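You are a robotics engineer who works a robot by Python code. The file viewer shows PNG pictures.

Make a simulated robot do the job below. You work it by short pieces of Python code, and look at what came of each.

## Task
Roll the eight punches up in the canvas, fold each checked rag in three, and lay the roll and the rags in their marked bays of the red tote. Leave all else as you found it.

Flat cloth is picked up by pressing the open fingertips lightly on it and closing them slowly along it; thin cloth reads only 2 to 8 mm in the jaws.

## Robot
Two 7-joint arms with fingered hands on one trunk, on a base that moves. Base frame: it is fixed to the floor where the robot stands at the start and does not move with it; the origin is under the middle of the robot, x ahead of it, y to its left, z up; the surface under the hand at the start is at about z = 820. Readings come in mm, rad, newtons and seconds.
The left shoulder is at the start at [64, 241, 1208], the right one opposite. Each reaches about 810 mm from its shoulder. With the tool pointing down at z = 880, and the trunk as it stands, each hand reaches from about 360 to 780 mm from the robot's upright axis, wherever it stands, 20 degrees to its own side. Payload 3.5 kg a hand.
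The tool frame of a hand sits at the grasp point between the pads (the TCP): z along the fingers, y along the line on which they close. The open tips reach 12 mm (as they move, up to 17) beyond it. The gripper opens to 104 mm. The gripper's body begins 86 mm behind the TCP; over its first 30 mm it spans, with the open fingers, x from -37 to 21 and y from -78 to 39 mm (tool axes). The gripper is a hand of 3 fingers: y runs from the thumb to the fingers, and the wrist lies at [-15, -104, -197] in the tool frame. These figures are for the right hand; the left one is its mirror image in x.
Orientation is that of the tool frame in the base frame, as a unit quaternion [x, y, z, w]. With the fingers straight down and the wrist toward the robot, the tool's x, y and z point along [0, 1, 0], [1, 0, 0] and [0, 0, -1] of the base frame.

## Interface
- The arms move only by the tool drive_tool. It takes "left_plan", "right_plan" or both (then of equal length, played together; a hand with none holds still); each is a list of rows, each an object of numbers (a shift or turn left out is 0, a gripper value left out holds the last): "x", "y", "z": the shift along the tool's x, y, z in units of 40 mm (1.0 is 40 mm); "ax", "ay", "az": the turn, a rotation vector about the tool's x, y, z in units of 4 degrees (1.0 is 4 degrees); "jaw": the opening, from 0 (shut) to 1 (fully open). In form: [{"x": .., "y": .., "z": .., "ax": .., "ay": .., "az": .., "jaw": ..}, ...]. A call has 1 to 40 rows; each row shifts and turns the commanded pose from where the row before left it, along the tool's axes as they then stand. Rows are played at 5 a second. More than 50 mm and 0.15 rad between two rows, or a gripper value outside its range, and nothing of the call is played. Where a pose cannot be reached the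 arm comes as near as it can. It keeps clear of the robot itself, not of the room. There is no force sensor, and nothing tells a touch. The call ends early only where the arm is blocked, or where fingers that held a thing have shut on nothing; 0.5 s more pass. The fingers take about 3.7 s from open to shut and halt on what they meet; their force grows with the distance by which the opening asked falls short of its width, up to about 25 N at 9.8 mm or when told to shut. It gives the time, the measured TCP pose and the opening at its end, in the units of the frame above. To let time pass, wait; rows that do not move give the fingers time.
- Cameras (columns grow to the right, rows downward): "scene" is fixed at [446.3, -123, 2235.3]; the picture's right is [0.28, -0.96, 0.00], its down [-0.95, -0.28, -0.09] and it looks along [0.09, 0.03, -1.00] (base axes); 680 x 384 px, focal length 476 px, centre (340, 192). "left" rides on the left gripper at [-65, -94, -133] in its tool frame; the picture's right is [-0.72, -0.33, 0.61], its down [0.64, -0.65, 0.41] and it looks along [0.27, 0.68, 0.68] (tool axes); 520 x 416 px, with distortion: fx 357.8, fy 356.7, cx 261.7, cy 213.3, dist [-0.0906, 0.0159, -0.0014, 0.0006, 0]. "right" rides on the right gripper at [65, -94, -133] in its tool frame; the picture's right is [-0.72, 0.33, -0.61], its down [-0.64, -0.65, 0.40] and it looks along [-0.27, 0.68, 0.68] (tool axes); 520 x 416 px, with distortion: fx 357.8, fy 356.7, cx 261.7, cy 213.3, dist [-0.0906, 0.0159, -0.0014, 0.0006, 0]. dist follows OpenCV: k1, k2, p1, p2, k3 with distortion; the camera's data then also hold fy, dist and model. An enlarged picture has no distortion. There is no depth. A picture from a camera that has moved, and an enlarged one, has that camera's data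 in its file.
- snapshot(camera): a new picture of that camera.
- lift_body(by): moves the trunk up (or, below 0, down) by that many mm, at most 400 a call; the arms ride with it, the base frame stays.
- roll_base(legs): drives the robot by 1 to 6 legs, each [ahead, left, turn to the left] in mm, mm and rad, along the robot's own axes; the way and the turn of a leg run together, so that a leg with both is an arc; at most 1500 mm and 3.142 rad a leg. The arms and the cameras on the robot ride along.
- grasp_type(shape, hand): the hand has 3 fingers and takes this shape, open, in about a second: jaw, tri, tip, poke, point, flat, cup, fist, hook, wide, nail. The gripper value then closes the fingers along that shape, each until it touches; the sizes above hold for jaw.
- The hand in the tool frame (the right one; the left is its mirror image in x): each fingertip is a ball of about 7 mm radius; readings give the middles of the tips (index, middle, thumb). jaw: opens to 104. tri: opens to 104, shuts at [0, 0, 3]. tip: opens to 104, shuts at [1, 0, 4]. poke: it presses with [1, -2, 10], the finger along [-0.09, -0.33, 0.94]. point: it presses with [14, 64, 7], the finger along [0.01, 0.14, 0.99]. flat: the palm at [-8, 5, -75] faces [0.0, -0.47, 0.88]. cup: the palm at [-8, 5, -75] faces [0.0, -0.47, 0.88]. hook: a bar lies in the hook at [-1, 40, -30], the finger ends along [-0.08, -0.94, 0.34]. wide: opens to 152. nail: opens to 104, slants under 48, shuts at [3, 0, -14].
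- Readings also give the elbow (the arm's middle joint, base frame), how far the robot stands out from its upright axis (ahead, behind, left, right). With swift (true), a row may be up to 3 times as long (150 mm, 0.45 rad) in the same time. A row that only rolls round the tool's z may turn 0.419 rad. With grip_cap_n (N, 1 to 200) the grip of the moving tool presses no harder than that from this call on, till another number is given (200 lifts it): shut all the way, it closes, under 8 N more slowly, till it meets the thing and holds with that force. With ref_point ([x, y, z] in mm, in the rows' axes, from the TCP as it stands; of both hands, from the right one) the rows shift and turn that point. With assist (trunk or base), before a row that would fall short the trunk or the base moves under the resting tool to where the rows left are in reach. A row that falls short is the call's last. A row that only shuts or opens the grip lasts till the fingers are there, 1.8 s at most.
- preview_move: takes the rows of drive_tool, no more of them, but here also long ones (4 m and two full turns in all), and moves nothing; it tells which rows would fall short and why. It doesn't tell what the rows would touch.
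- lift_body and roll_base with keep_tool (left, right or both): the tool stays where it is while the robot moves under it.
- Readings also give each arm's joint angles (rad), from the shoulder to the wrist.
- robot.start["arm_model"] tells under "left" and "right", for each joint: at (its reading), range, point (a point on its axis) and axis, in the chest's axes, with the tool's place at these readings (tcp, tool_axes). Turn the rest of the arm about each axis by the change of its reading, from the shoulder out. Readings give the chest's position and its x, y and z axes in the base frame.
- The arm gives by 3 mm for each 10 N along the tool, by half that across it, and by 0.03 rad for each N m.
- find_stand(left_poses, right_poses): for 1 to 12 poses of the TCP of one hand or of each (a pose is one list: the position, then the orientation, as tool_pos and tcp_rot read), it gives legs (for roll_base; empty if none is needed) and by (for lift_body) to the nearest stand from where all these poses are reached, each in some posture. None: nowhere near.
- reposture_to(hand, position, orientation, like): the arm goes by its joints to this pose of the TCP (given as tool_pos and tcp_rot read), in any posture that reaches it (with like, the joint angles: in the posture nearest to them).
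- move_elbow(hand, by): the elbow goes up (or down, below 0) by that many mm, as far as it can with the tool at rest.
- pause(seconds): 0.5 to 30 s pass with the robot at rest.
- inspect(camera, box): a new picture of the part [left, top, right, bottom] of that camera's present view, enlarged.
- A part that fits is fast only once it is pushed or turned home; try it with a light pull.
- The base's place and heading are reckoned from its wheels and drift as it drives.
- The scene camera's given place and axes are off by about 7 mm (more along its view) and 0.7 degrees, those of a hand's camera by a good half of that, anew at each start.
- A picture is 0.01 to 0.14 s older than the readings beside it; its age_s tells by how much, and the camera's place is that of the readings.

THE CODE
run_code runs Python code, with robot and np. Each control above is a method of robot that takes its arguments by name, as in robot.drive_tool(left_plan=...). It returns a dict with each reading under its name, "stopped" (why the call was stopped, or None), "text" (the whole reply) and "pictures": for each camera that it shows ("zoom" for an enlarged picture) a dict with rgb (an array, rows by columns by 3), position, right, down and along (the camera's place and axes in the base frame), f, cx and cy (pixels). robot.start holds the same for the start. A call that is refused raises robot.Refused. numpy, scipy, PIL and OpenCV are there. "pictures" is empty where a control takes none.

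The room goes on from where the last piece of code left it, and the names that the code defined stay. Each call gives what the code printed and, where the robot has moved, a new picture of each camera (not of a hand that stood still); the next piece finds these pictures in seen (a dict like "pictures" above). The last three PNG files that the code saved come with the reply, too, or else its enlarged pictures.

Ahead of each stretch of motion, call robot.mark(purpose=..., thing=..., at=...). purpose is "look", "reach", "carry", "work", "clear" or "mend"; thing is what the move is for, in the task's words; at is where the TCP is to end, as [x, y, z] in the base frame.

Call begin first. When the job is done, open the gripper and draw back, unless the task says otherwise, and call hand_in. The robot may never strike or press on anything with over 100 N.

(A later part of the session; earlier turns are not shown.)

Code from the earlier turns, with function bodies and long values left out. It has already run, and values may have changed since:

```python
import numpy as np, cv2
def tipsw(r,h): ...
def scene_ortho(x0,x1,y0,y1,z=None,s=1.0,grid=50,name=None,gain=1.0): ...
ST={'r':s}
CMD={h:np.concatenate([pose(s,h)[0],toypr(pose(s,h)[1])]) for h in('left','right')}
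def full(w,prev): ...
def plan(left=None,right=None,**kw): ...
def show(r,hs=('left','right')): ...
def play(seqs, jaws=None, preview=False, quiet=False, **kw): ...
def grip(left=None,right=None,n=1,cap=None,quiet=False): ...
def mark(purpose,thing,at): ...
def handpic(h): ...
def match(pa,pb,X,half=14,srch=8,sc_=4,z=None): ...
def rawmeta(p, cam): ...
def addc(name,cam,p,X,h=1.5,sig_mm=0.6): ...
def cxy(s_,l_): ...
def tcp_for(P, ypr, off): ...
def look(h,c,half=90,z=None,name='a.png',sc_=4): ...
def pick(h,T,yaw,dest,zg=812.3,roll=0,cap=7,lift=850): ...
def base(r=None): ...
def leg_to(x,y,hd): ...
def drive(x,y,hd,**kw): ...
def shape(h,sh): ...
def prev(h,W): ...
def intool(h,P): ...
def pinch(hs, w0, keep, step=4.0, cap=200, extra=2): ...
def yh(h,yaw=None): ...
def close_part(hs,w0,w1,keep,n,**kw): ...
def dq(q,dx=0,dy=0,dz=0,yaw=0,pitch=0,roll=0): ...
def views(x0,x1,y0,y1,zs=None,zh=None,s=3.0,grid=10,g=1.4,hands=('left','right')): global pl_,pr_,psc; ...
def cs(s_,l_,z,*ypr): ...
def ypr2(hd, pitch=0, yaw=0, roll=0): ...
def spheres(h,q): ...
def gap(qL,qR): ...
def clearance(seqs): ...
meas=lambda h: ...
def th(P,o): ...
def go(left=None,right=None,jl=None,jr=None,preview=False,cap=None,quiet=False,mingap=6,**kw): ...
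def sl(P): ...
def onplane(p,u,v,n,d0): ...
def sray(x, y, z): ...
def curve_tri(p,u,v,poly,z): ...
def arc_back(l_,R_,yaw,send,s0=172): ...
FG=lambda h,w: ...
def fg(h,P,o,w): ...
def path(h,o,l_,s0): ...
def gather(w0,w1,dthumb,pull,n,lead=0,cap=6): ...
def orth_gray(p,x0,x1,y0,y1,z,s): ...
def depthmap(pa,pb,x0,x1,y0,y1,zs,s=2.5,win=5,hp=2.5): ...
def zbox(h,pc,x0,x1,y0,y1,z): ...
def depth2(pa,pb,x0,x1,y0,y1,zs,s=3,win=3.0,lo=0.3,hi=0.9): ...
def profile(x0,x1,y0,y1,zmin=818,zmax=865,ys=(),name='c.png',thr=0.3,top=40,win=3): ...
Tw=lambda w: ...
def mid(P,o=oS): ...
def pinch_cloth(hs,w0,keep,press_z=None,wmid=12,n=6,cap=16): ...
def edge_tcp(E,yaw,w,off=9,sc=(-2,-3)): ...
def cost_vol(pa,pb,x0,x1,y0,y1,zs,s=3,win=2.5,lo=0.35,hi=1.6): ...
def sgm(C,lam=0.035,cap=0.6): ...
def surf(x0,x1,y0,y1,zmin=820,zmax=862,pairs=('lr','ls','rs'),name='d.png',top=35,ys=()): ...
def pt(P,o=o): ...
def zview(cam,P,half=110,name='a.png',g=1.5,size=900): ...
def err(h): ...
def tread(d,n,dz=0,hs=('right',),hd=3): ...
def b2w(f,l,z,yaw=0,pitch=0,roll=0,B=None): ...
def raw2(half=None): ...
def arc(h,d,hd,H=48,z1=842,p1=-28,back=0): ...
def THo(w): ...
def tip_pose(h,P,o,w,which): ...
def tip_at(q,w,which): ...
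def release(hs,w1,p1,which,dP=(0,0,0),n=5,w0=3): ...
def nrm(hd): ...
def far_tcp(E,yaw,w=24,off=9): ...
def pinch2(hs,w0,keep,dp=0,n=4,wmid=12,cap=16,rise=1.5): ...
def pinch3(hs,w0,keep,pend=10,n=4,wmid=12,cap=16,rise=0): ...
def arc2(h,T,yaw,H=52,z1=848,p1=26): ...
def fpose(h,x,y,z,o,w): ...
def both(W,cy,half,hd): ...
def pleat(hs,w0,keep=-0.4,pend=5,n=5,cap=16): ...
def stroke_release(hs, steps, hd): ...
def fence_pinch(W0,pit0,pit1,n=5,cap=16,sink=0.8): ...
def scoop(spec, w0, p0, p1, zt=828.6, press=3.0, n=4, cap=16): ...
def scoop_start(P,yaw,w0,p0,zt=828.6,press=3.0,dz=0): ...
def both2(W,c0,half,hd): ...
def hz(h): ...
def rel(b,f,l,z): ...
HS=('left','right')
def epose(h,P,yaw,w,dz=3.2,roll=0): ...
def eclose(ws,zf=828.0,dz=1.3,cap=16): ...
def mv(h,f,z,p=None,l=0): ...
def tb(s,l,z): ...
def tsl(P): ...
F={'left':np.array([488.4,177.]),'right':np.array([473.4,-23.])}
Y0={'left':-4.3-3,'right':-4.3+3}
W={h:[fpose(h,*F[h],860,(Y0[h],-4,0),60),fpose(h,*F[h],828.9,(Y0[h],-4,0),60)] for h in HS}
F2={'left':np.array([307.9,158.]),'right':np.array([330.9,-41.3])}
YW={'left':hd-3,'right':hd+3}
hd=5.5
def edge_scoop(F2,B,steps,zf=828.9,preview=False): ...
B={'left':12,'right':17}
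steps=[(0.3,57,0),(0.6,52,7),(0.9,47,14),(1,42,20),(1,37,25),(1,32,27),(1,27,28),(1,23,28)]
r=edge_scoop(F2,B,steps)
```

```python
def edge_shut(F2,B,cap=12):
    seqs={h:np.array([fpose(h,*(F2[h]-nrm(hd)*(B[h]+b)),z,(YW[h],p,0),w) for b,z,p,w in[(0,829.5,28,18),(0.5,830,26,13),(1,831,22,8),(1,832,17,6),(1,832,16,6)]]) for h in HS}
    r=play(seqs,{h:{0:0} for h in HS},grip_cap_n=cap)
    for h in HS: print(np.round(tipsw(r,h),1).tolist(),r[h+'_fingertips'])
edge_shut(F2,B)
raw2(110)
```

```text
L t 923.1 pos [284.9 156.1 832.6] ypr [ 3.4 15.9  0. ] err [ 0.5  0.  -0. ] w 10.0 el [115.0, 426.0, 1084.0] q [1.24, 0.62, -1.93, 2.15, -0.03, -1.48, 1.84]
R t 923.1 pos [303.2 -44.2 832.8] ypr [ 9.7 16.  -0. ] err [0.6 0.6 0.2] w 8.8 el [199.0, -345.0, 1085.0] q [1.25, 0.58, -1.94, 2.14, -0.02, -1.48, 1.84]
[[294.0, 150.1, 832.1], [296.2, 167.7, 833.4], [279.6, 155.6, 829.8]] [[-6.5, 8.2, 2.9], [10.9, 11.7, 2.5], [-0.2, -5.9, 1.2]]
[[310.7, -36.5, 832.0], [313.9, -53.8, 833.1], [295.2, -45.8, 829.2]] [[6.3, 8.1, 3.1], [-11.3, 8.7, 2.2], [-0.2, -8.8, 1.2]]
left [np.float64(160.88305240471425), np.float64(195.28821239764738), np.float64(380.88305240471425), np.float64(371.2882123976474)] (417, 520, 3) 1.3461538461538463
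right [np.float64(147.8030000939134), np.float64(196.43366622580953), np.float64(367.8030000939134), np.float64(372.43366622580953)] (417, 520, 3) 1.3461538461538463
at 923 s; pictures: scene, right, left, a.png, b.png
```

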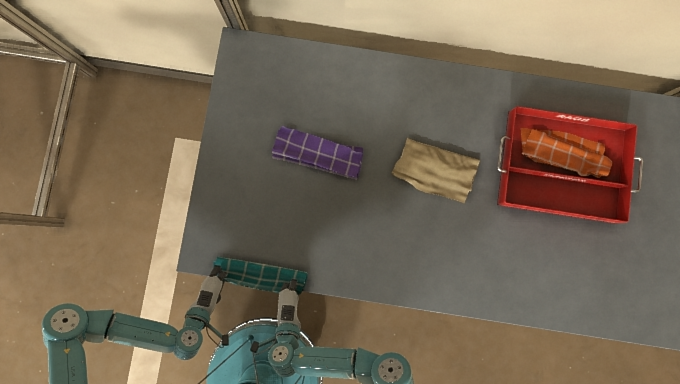

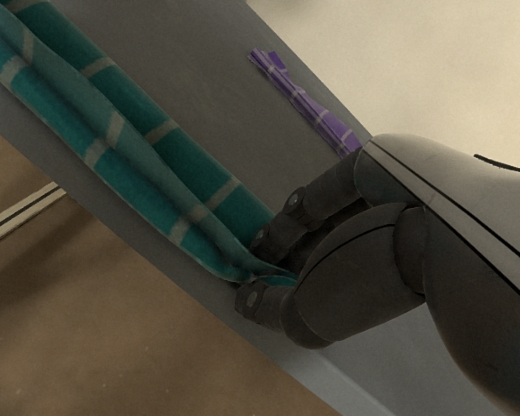

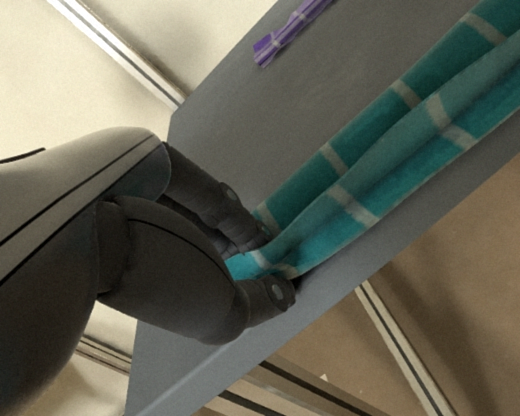

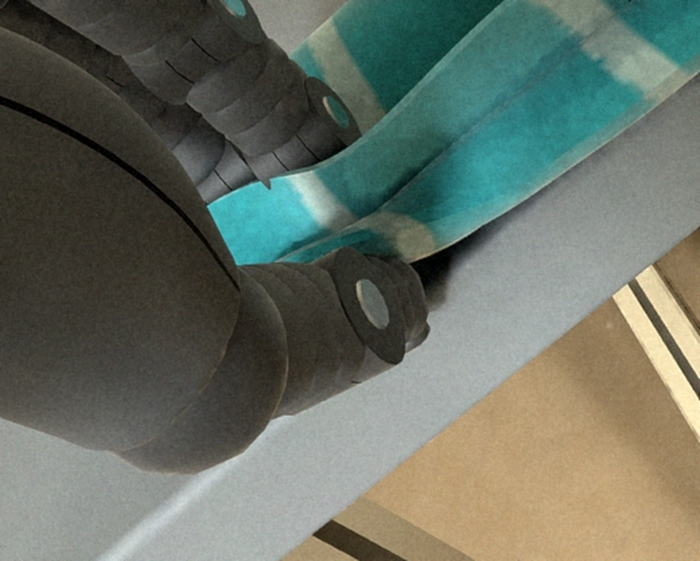

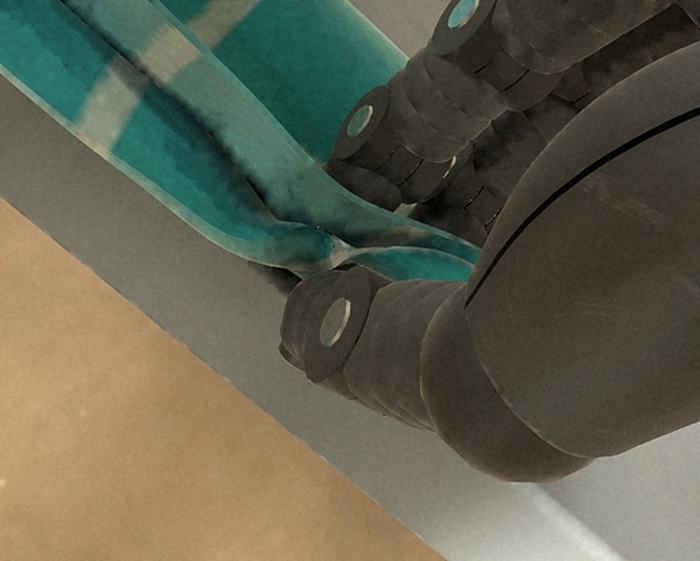

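```python
mark('carry','green rag',tb(80,55,850))
go([mv('left',14,865),mv('left',60,925),mv('left',185,1020,14)],[mv('right',14,865),mv('right',60,925),mv('right',185,1020,14)],v=24,blend=25)
zview('left',CMD['left'][:3]+[0,-40,-35],170,'a.png',g=1.5); zview('right',CMD['right'][:3]+[0,30,-35],170,'b.png',g=1.7)
scene_ortho(380,560,-110,260,z=980,s=2.4,grid=10,name='c.png',gain=1.3);
```

```text
L t 926.2 pos [ 468.9  173.9 1019.8] ypr [ 3.5 14.  -0.1] err [ 0.3  0.1 -0.2] w 10.0 el [159.0, 409.0, 1202.0] q [1.68, 0.54, -1.62, 1.7, 0.69, -1.19, 1.32]
R t 926.2 pos [ 486.7  -26.6 1020.2] ypr [ 9.5 14.1 -0.1] err [-0.   0.5  0.2] w 6.8 el [236.0, -324.0, 1205.0] q [1.69, 0.52, -1.64, 1.7, 0.7, -1.18, 1.33]
left [np.float64(206.9543914812844), np.float64(134.78732560758823), 520, np.float64(406.78732560758823)] (417, 520, 3) 1.7307692307692308
right [np.float64(7.280724319499143), np.float64(140.93458461300207), np.float64(347.28072431949914), np.float64(412.9345846130021)] (417, 520, 3) 1.7307692307692308
at 927 s; pictures: scene, right, left, a.png, b.png, c.png
```

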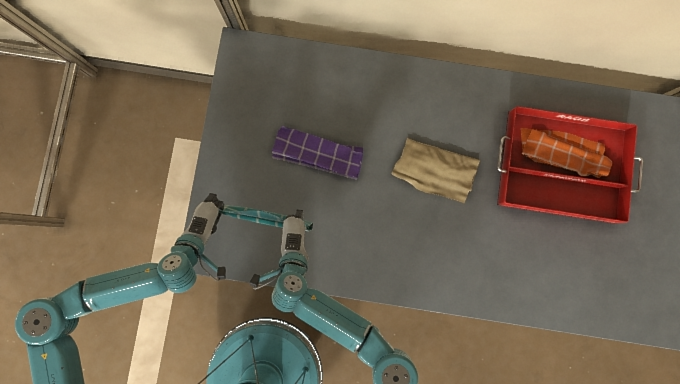

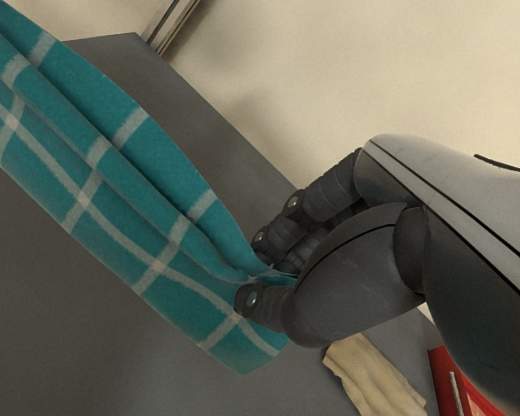

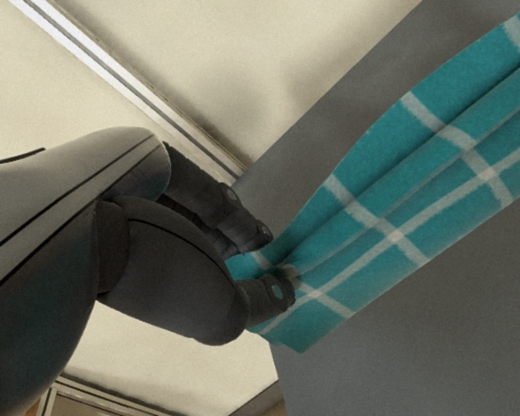

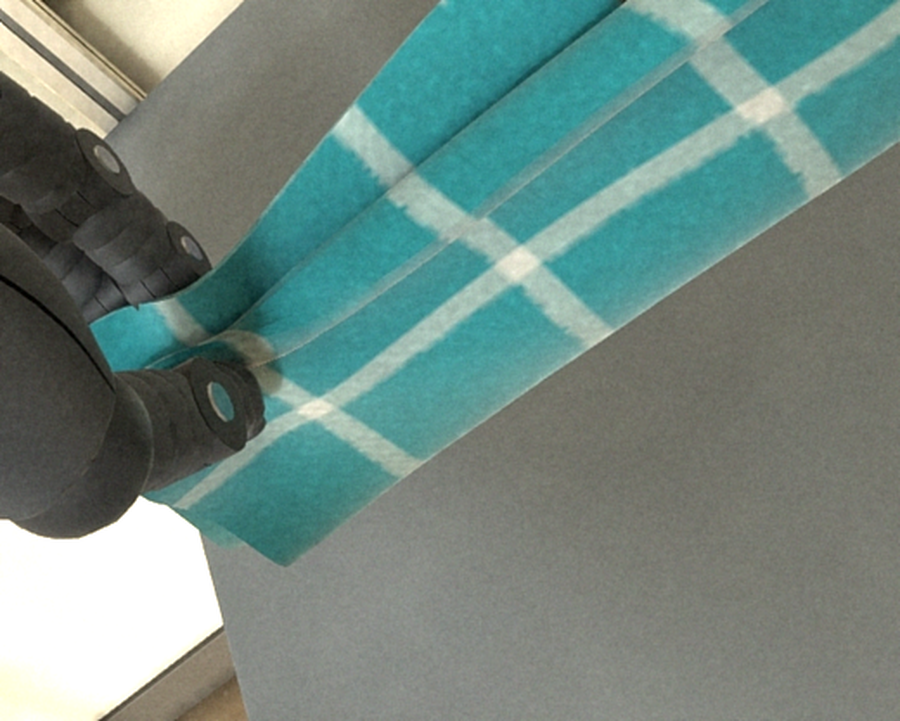

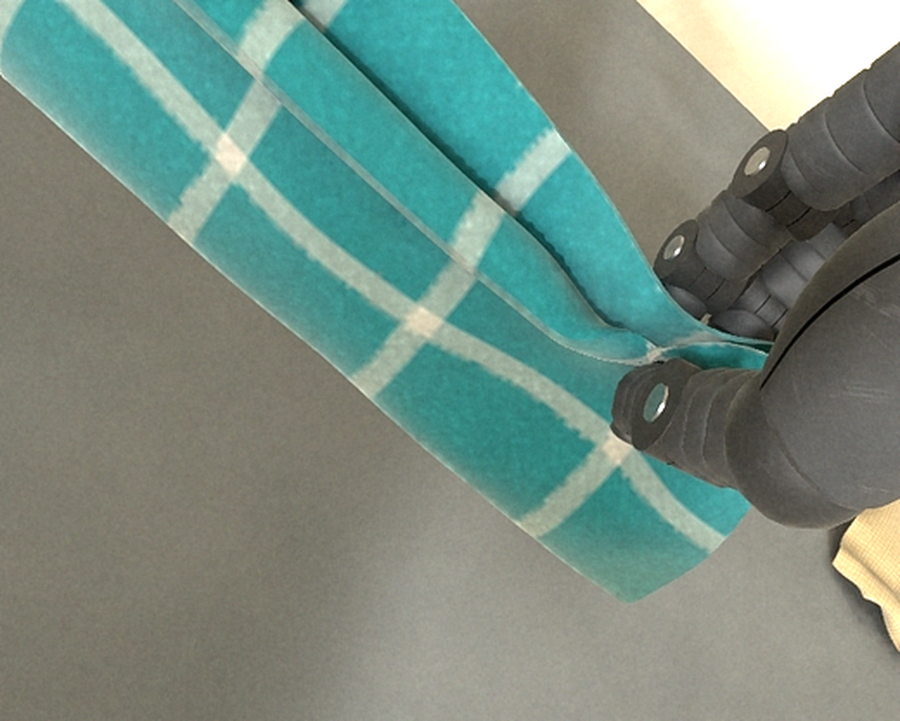

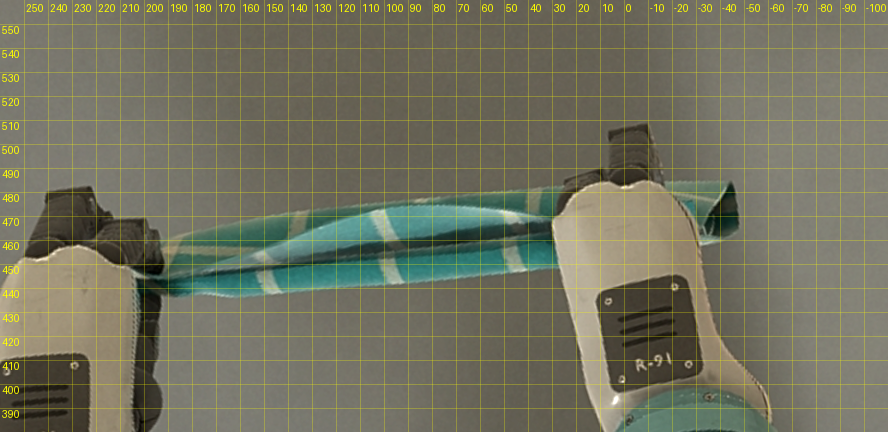

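```python
r=drive(247,-793,6.8)
views(760,1060,-920,-500,zs=890,zh=890,s=2.1,grid=20)
```

```text
base [ 244.1 -791.     6.2] uv [-147.5 -575.8] chest [293.0, -785.9, 1210.8]
L t 931.7 pos [ 856.3 -619.1 1019.8] ypr [ 3.9 14.  -0.1] err [0. 0. 0.] w 10.0 el [545.0, -385.0, 1202.0] q [1.68, 0.54, -1.62, 1.7, 0.69, -1.19, 1.32]
R t 931.7 pos [ 875.3 -819.5 1019.9] ypr [ 9.8 14.1 -0.2] err [0. 0. 0.] w 6.8 el [626.0, -1118.0, 1205.0] q [1.69, 0.52, -1.64, 1.7, 0.7, -1.18, 1.33]
[ 738.2 -690.9 1125.7] [ 737.6 -774.6 1129.1]
at 932 s; pictures: scene, right, left, c.png, a.png, b.png
```

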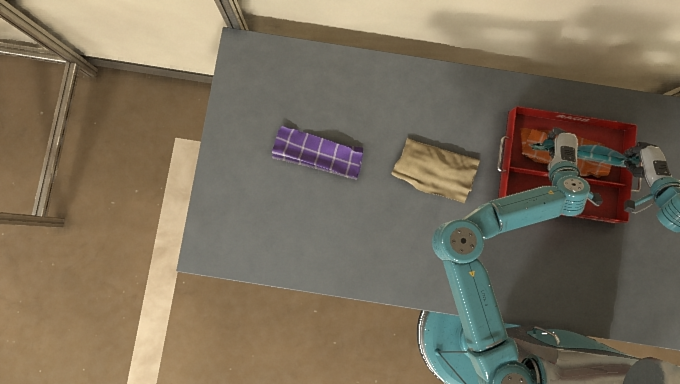

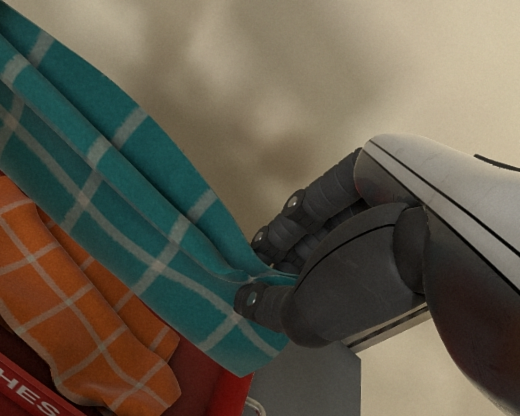

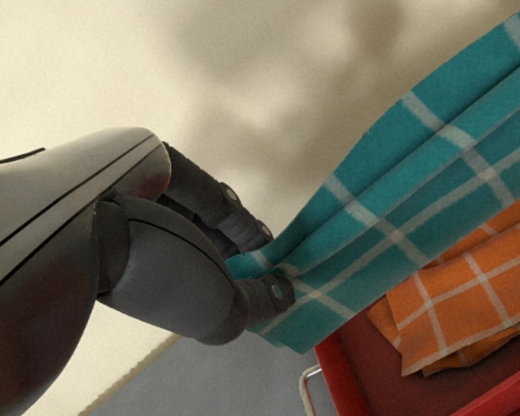

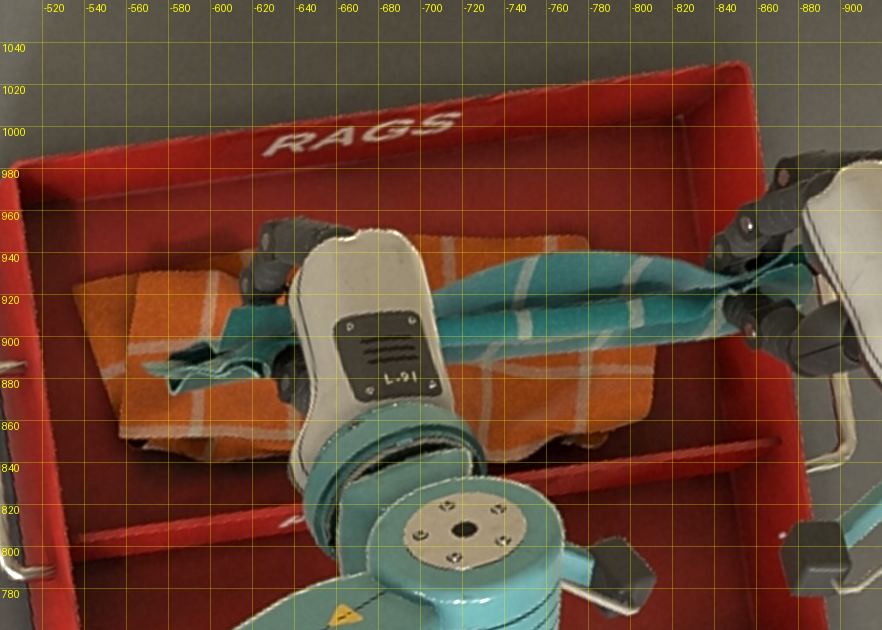

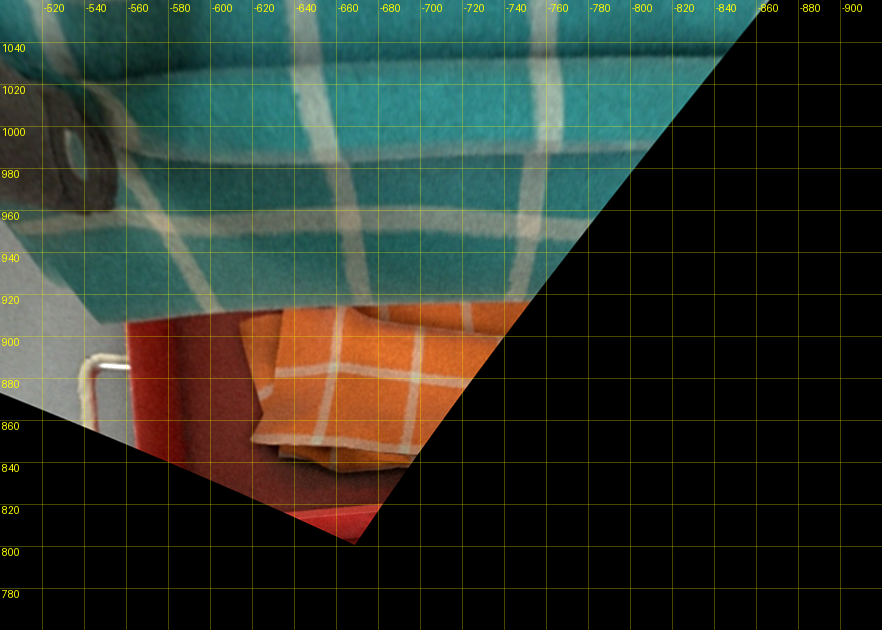

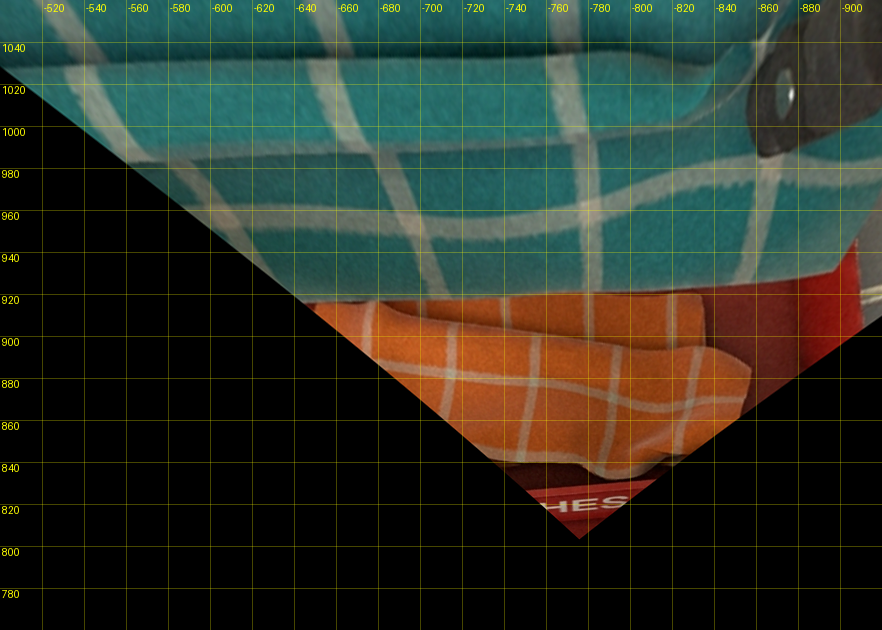

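```python
D0=np.array([821.,-698.]); TH=5.7
print(tsl(CMD['left']),tsl(CMD['right']))
LL={'left':-45.5+100.6,'right':-45.5-100.6}; YW={'left':TH-2,'right':TH+4}
path=[(122,975,14),(148,935,13),(147,905,11),(132,896,8),(113,884,5),(96,869,2),(85,856,0),(80,848,0)]
W={h:[[*tb(s,LL[h],z),YW[h],p,0] for s,z,p in path] for h in HS}
mark('carry','green rag',W['left'][-1])
go(W['left'],W['right'],v=17,blend=12)
scene_ortho(780,1060,-900,-500,z=840,s=2.2,grid=20,name='c.png',gain=1.4);
zview('left',CMD['left'][:3]+[10,-40,0],170,'a.png',g=1.6); zview('right',CMD['right'][:3]+[10,40,0],170,'b.png',g=1.9);
```

```text
[43. 75.] [  42.  -126.3]
L t 936.5 pos [ 894.6 -635.4  848.5] ypr [ 3.8  0.2 -0. ] err [-0.5 -0.2  0.5] w 9.8 el [569.0, -473.0, 1124.0] q [1.42, 0.23, -1.66, 1.02, 0.84, -0.89, 1.06]
R t 936.5 pos [ 915.  -834.8  848.4] ypr [ 9.9 -0.1 -0.2] err [-0.1  0.6  0.4] w 6.6 el [629.0, -1058.0, 1131.0] q [1.44, 0.31, -1.7, 1.08, 0.88, -0.85, 1.02]
left [np.float64(159.0130095506638), np.float64(83.67350285491966), np.float64(499.0130095506638), np.float64(355.67350285491966)] (417, 520, 3) 1.7307692307692308
right [np.float64(44.65961030183425), np.float64(80.00655218903157), np.float64(384.6596103018343), np.float64(352.0065521890316)] (417, 520, 3) 1.7307692307692308
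at 937 s; pictures: scene, right, left, c.png, a.png, b.png
```

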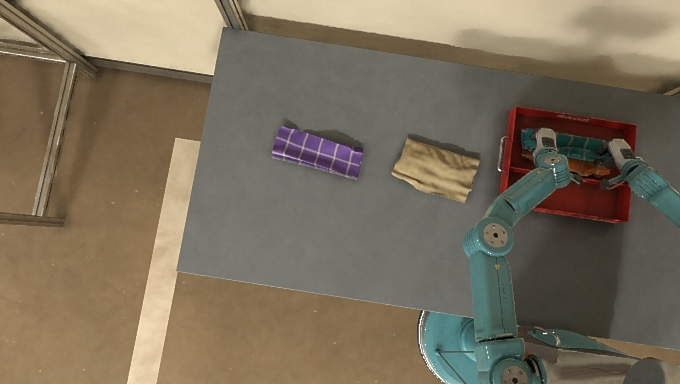

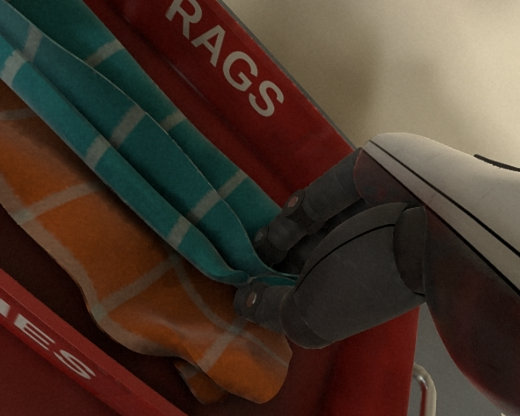

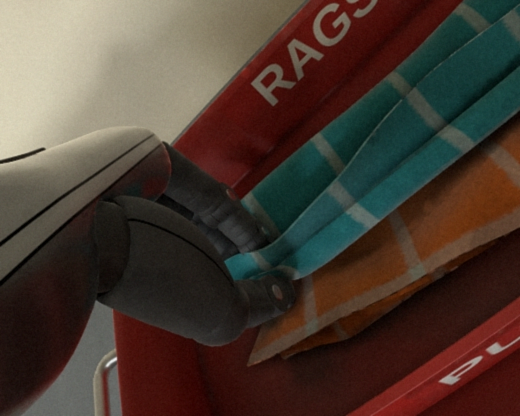

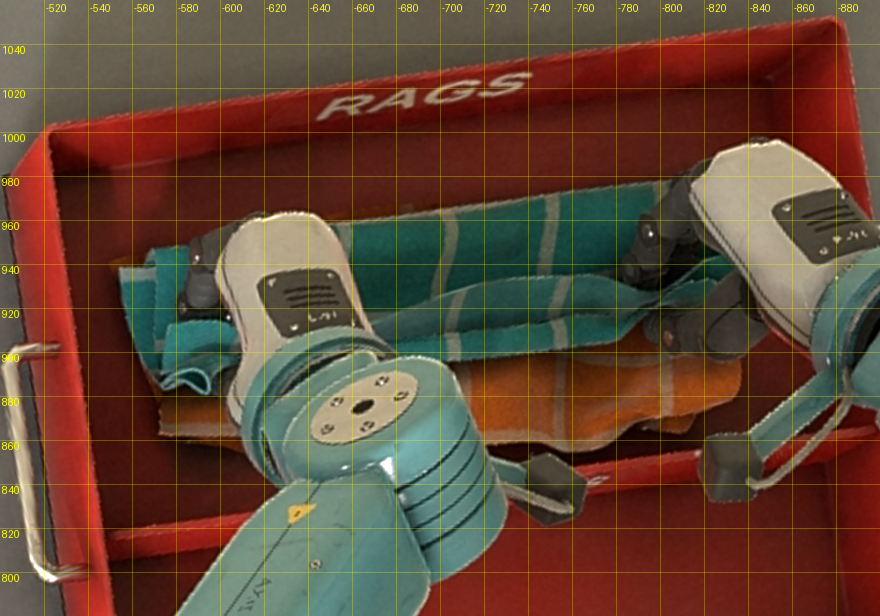

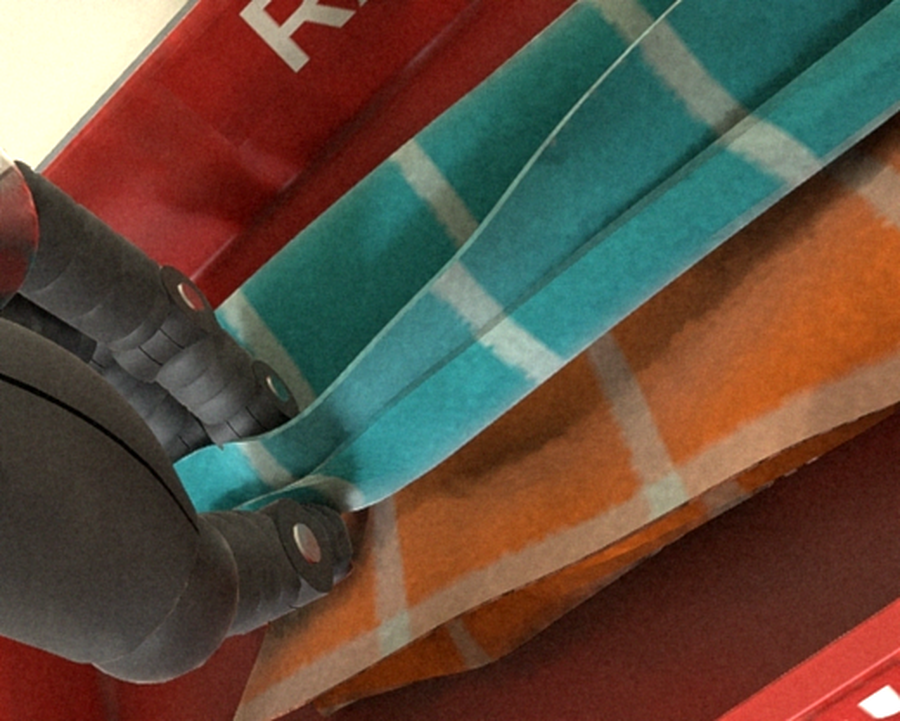

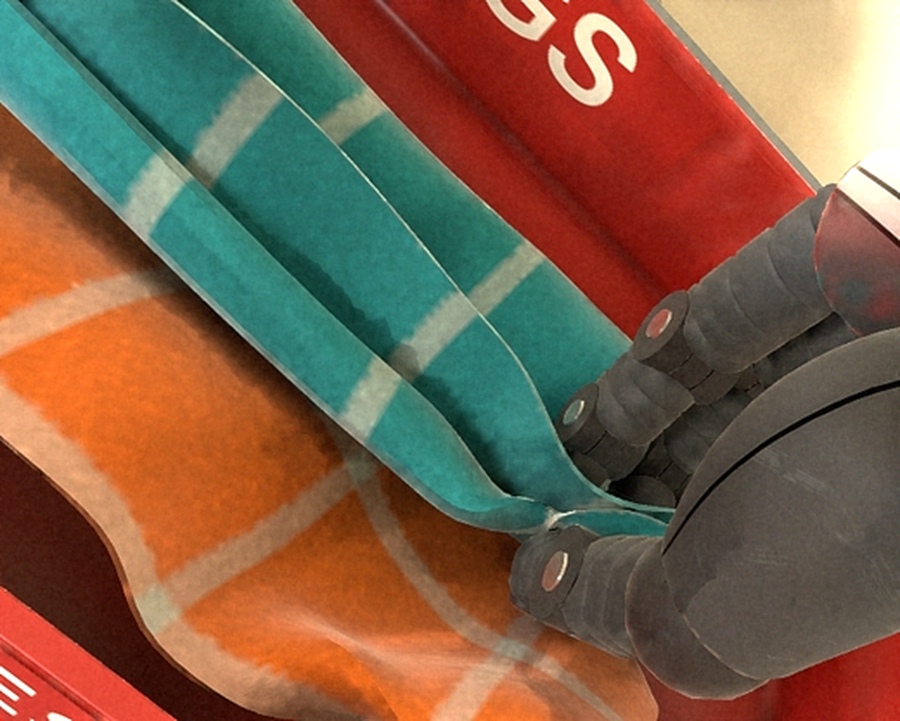

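```python
def lay_release(st,dz0=0):
    Pf={h:tip_at(CMD[h],3,'f') for h in HS}
    seqs={h:np.array([fpose(h,*(Pf[h][:2]+nrm(TH)*b),Pf[h][2]+dz+dz0,(CMD[h][3],p,0),w) for w,p,b,dz in st]) for h in HS}
    print([tsl(q)[0] for q in seqs['left']])
    return play(seqs,{h:{k:s[0] for k,s in enumerate(st[:4])} for h in HS})
mark('clear','green rag',tb(60,55,950))
st=[(10,-4,0,1),(16,-8,-1,2),(22,-12,-4,2),(27,-14,-9,2),(27,-15,-15,3),(27,-15,-20,7),(27,-14,-20,22),(27,-11,-12,45),(27,-8,-4,72),(27,-6,0,92),(27,-5,0,100)]
r=lay_release(st)
views(780,1040,-920,-540,zs=842,zh=842,s=2.3,grid=20,g=1.6)
```

```text
[np.float64(76.8), np.float64(73.1), np.float64(67.6), np.float64(60.5), np.float64(54.6), np.float64(49.6), np.float64(49.5), np.float64(57.1), np.float64(64.7), np.float64(68.5), np.float64(68.4)]
L t 939.4 pos [ 883.3 -635.6  949.9] ypr [ 3.7 -4.9  0.1] err [-0.2  0.4  0.1] w 26.8 el [575.0, -456.0, 1179.0] q [1.6, 0.29, -1.59, 1.15, 1.05, -1.13, 0.95]
R t 939.4 pos [ 903.6 -836.6  950.4] ypr [ 9.8 -5.1  0.2] err [-0.1  0.8  0.6] w 26.0 el [636.0, -1075.0, 1185.0] q [1.62, 0.37, -1.62, 1.21, 1.1, -1.09, 0.9]
[ 806.5 -705.1 1090.1] [ 808.3 -785.2 1095.8]
at 939 s; pictures: scene, right, left, c.png, a.png, b.png
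```

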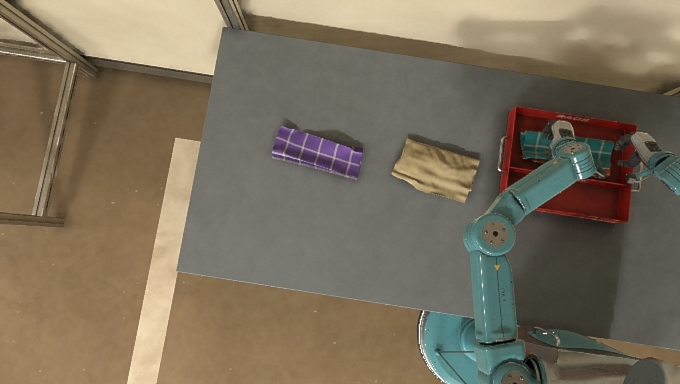

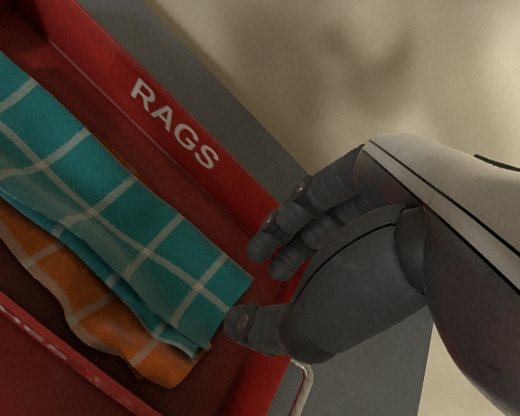

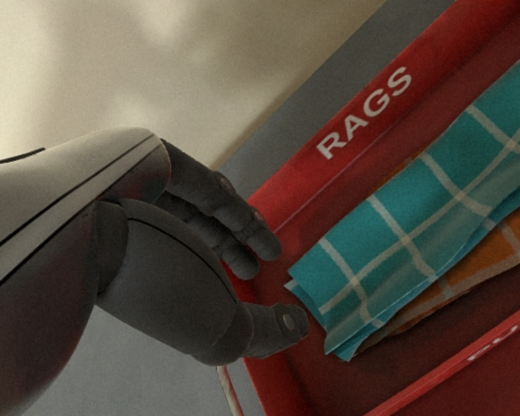

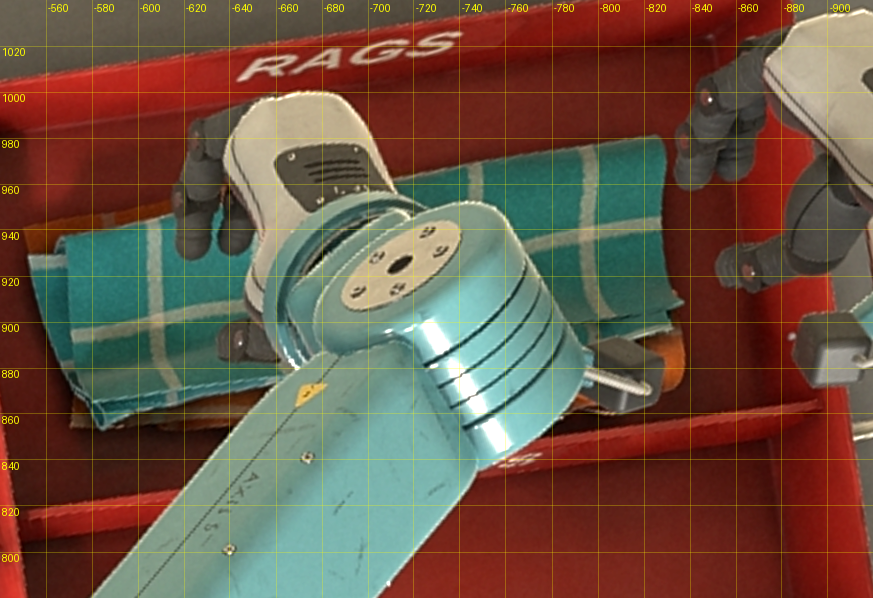

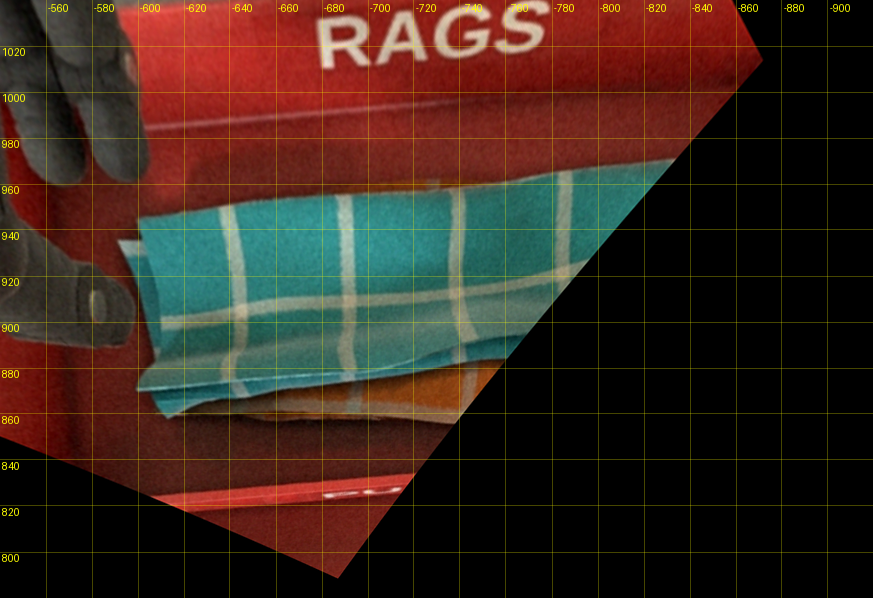

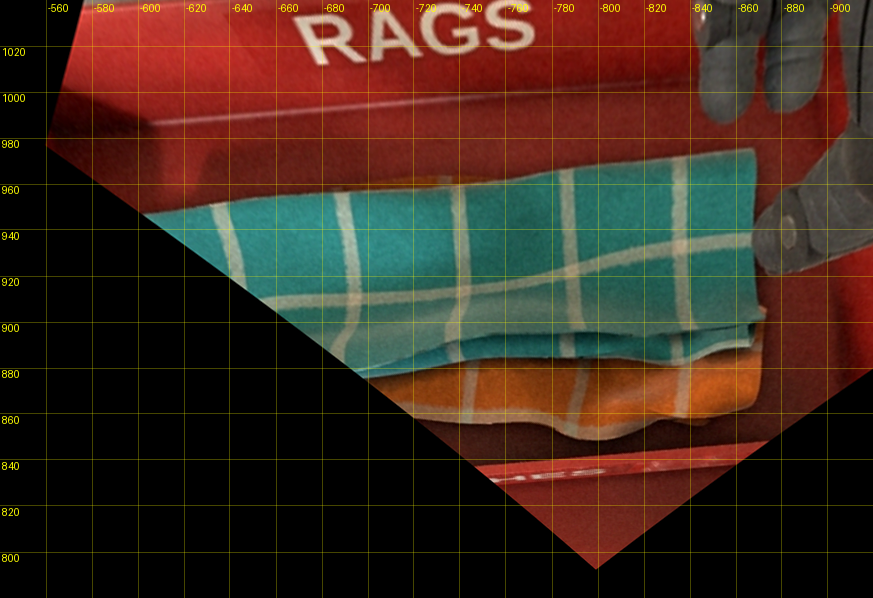

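```python
mark('reach','purple rag',(690,80,865))
r=drive(36,-101,6.0)
views(580,820,-200,200,zs=828,zh=828,s=2.2,grid=20,g=1.5)
```

```text
base [  45.4 -106.8    5.3] uv [-246.6  129.7] chest [87.0, -100.4, 1211.6]
L t 943.6 pos [679.7  41.2 950. ] ypr [ 2.9 -5.   0.1] err [0. 0. 0.] w 26.8 el [374.0, 225.0, 1179.0] q [1.6, 0.29, -1.59, 1.15, 1.05, -1.13, 0.94]
R t 943.6 pos [ 697.1 -159.8  950.4] ypr [ 8.9 -5.1  0.2] err [0. 0. 0.] w 26.0 el [426.0, -394.0, 1185.0] q [1.62, 0.37, -1.62, 1.21, 1.1, -1.09, 0.9]
[ 601.8  -27.3 1090.2] [ 602.6 -106.8 1095.8]
at 944 s; pictures: scene, right, left, c.png, a.png, b.png
```

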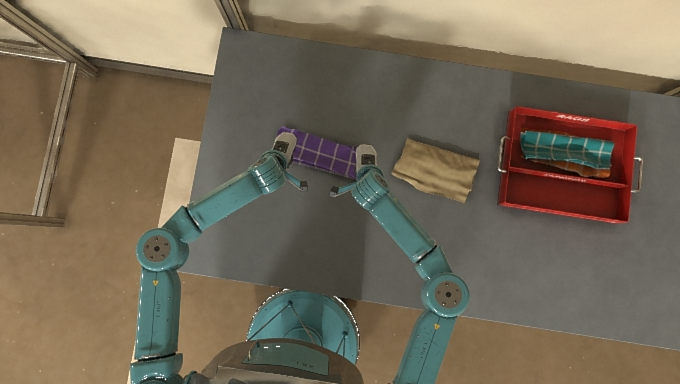

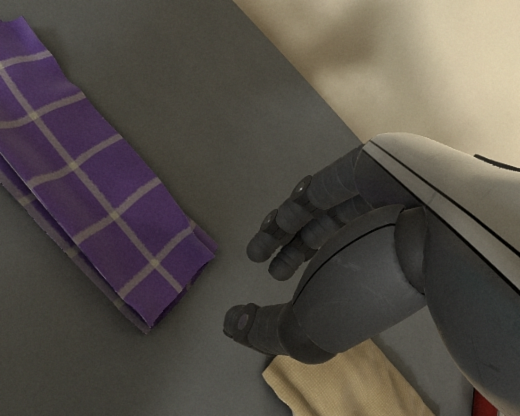

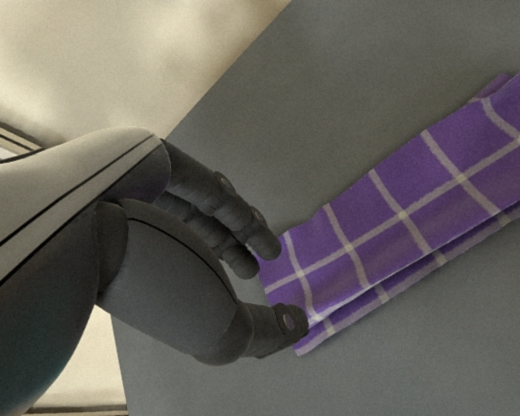

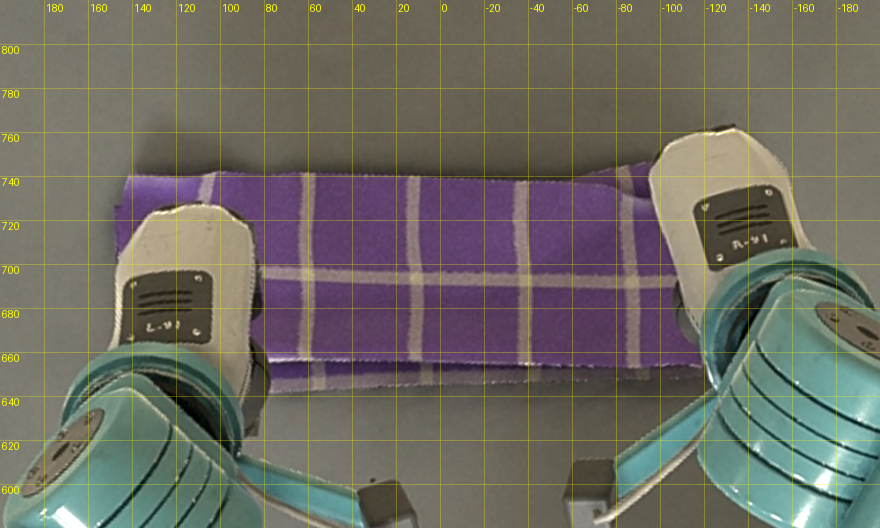

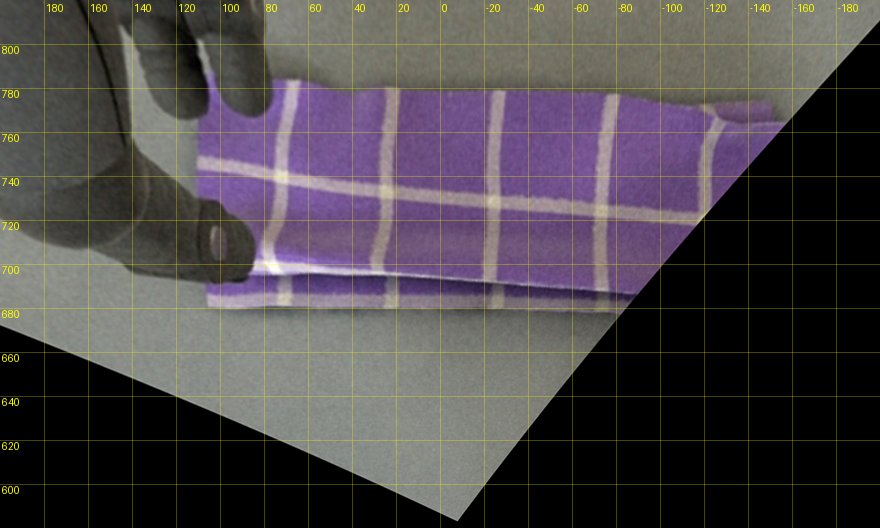

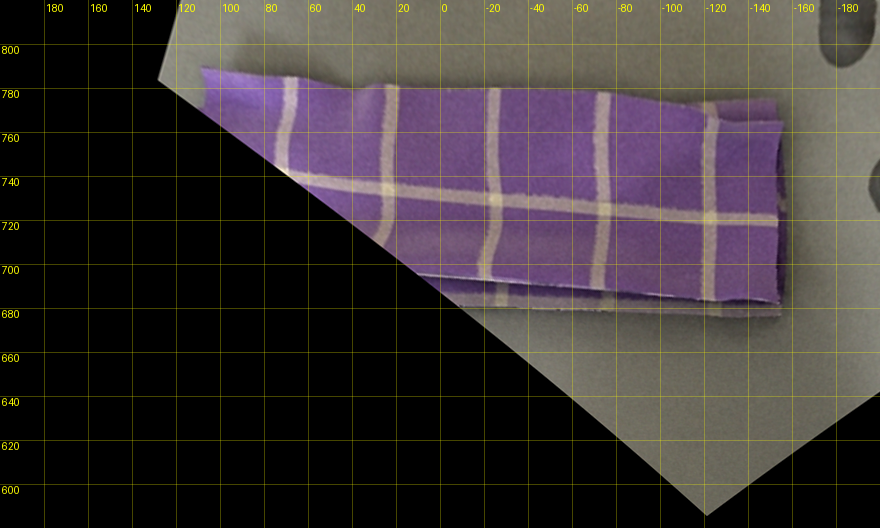

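```python
hd=5.5
F={'left':np.array([726.,73.]),'right':np.array([715.,-120.])}; Y0={'left':-3.3-3,'right':-3.3+3}
W={h:[fpose(h,*F[h],862,(Y0[h],-4,0),66),fpose(h,*F[h],828.9,(Y0[h],-4,0),66)] for h in HS}
go(W['left'],W['right'],jl=66,jr=66,v=20,blend=20,cap=12)
for h in HS: print(np.round(tipsw(ST['r'],h),1).tolist())
E_={h:err(h) for h in HS}
mark('work','purple rag: slide to the table edge',(290,45,835))
r=robot.roll_base(legs=[[-160,15,0]]); ST['r']=r; print(base(),r['stopped'])
for h in HS: print(r[h+'_tool_pos'],np.round(tipsw(r,h),1).tolist())
views(440,680,-200,160,zs=826,zh=824,s=2.4,grid=20,g=1.5)
```

```text
L t 945.6 pos [687.3  77.  837. ] ypr [-6.2 -3.7  0.1] err [ 0.7 -0.4  1.8] w 65.8 el [361.0, 227.0, 1121.0] q [1.4, 0.3, -1.62, 0.95, 1.05, -0.8, 0.67]
R t 945.6 pos [ 675.6 -119.5  837.3] ypr [-0.4 -3.7 -0. ] err [0.3 0.3 2.1] w 66.0 el [420.0, -344.0, 1125.0] q [1.43, 0.2, -1.72, 1.08, 0.85, -1.03, 1.26]
[[726.0, 67.2, 830.9], [726.9, 83.6, 831.0], [646.3, 80.8, 836.6]]
[[715.7, -113.7, 830.9], [715.0, -130.8, 830.6], [634.9, -119.6, 836.9]]
[-117.4 -104.6    5.2] None
[526.1, 76.3, 837.1] [[564.7, 66.4, 831.1], [565.8, 82.8, 831.2], [485.1, 80.2, 836.6]]
[514.3, -119.4, 837.3] [[554.4, -113.6, 830.9], [552.7, -131.1, 831.3], [473.6, -119.5, 836.9]]
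[434.9  22.  975.2] [426.1 -51.  980.6]
at 948 s; pictures: scene, right, left, c.png, a.png, b.png
```

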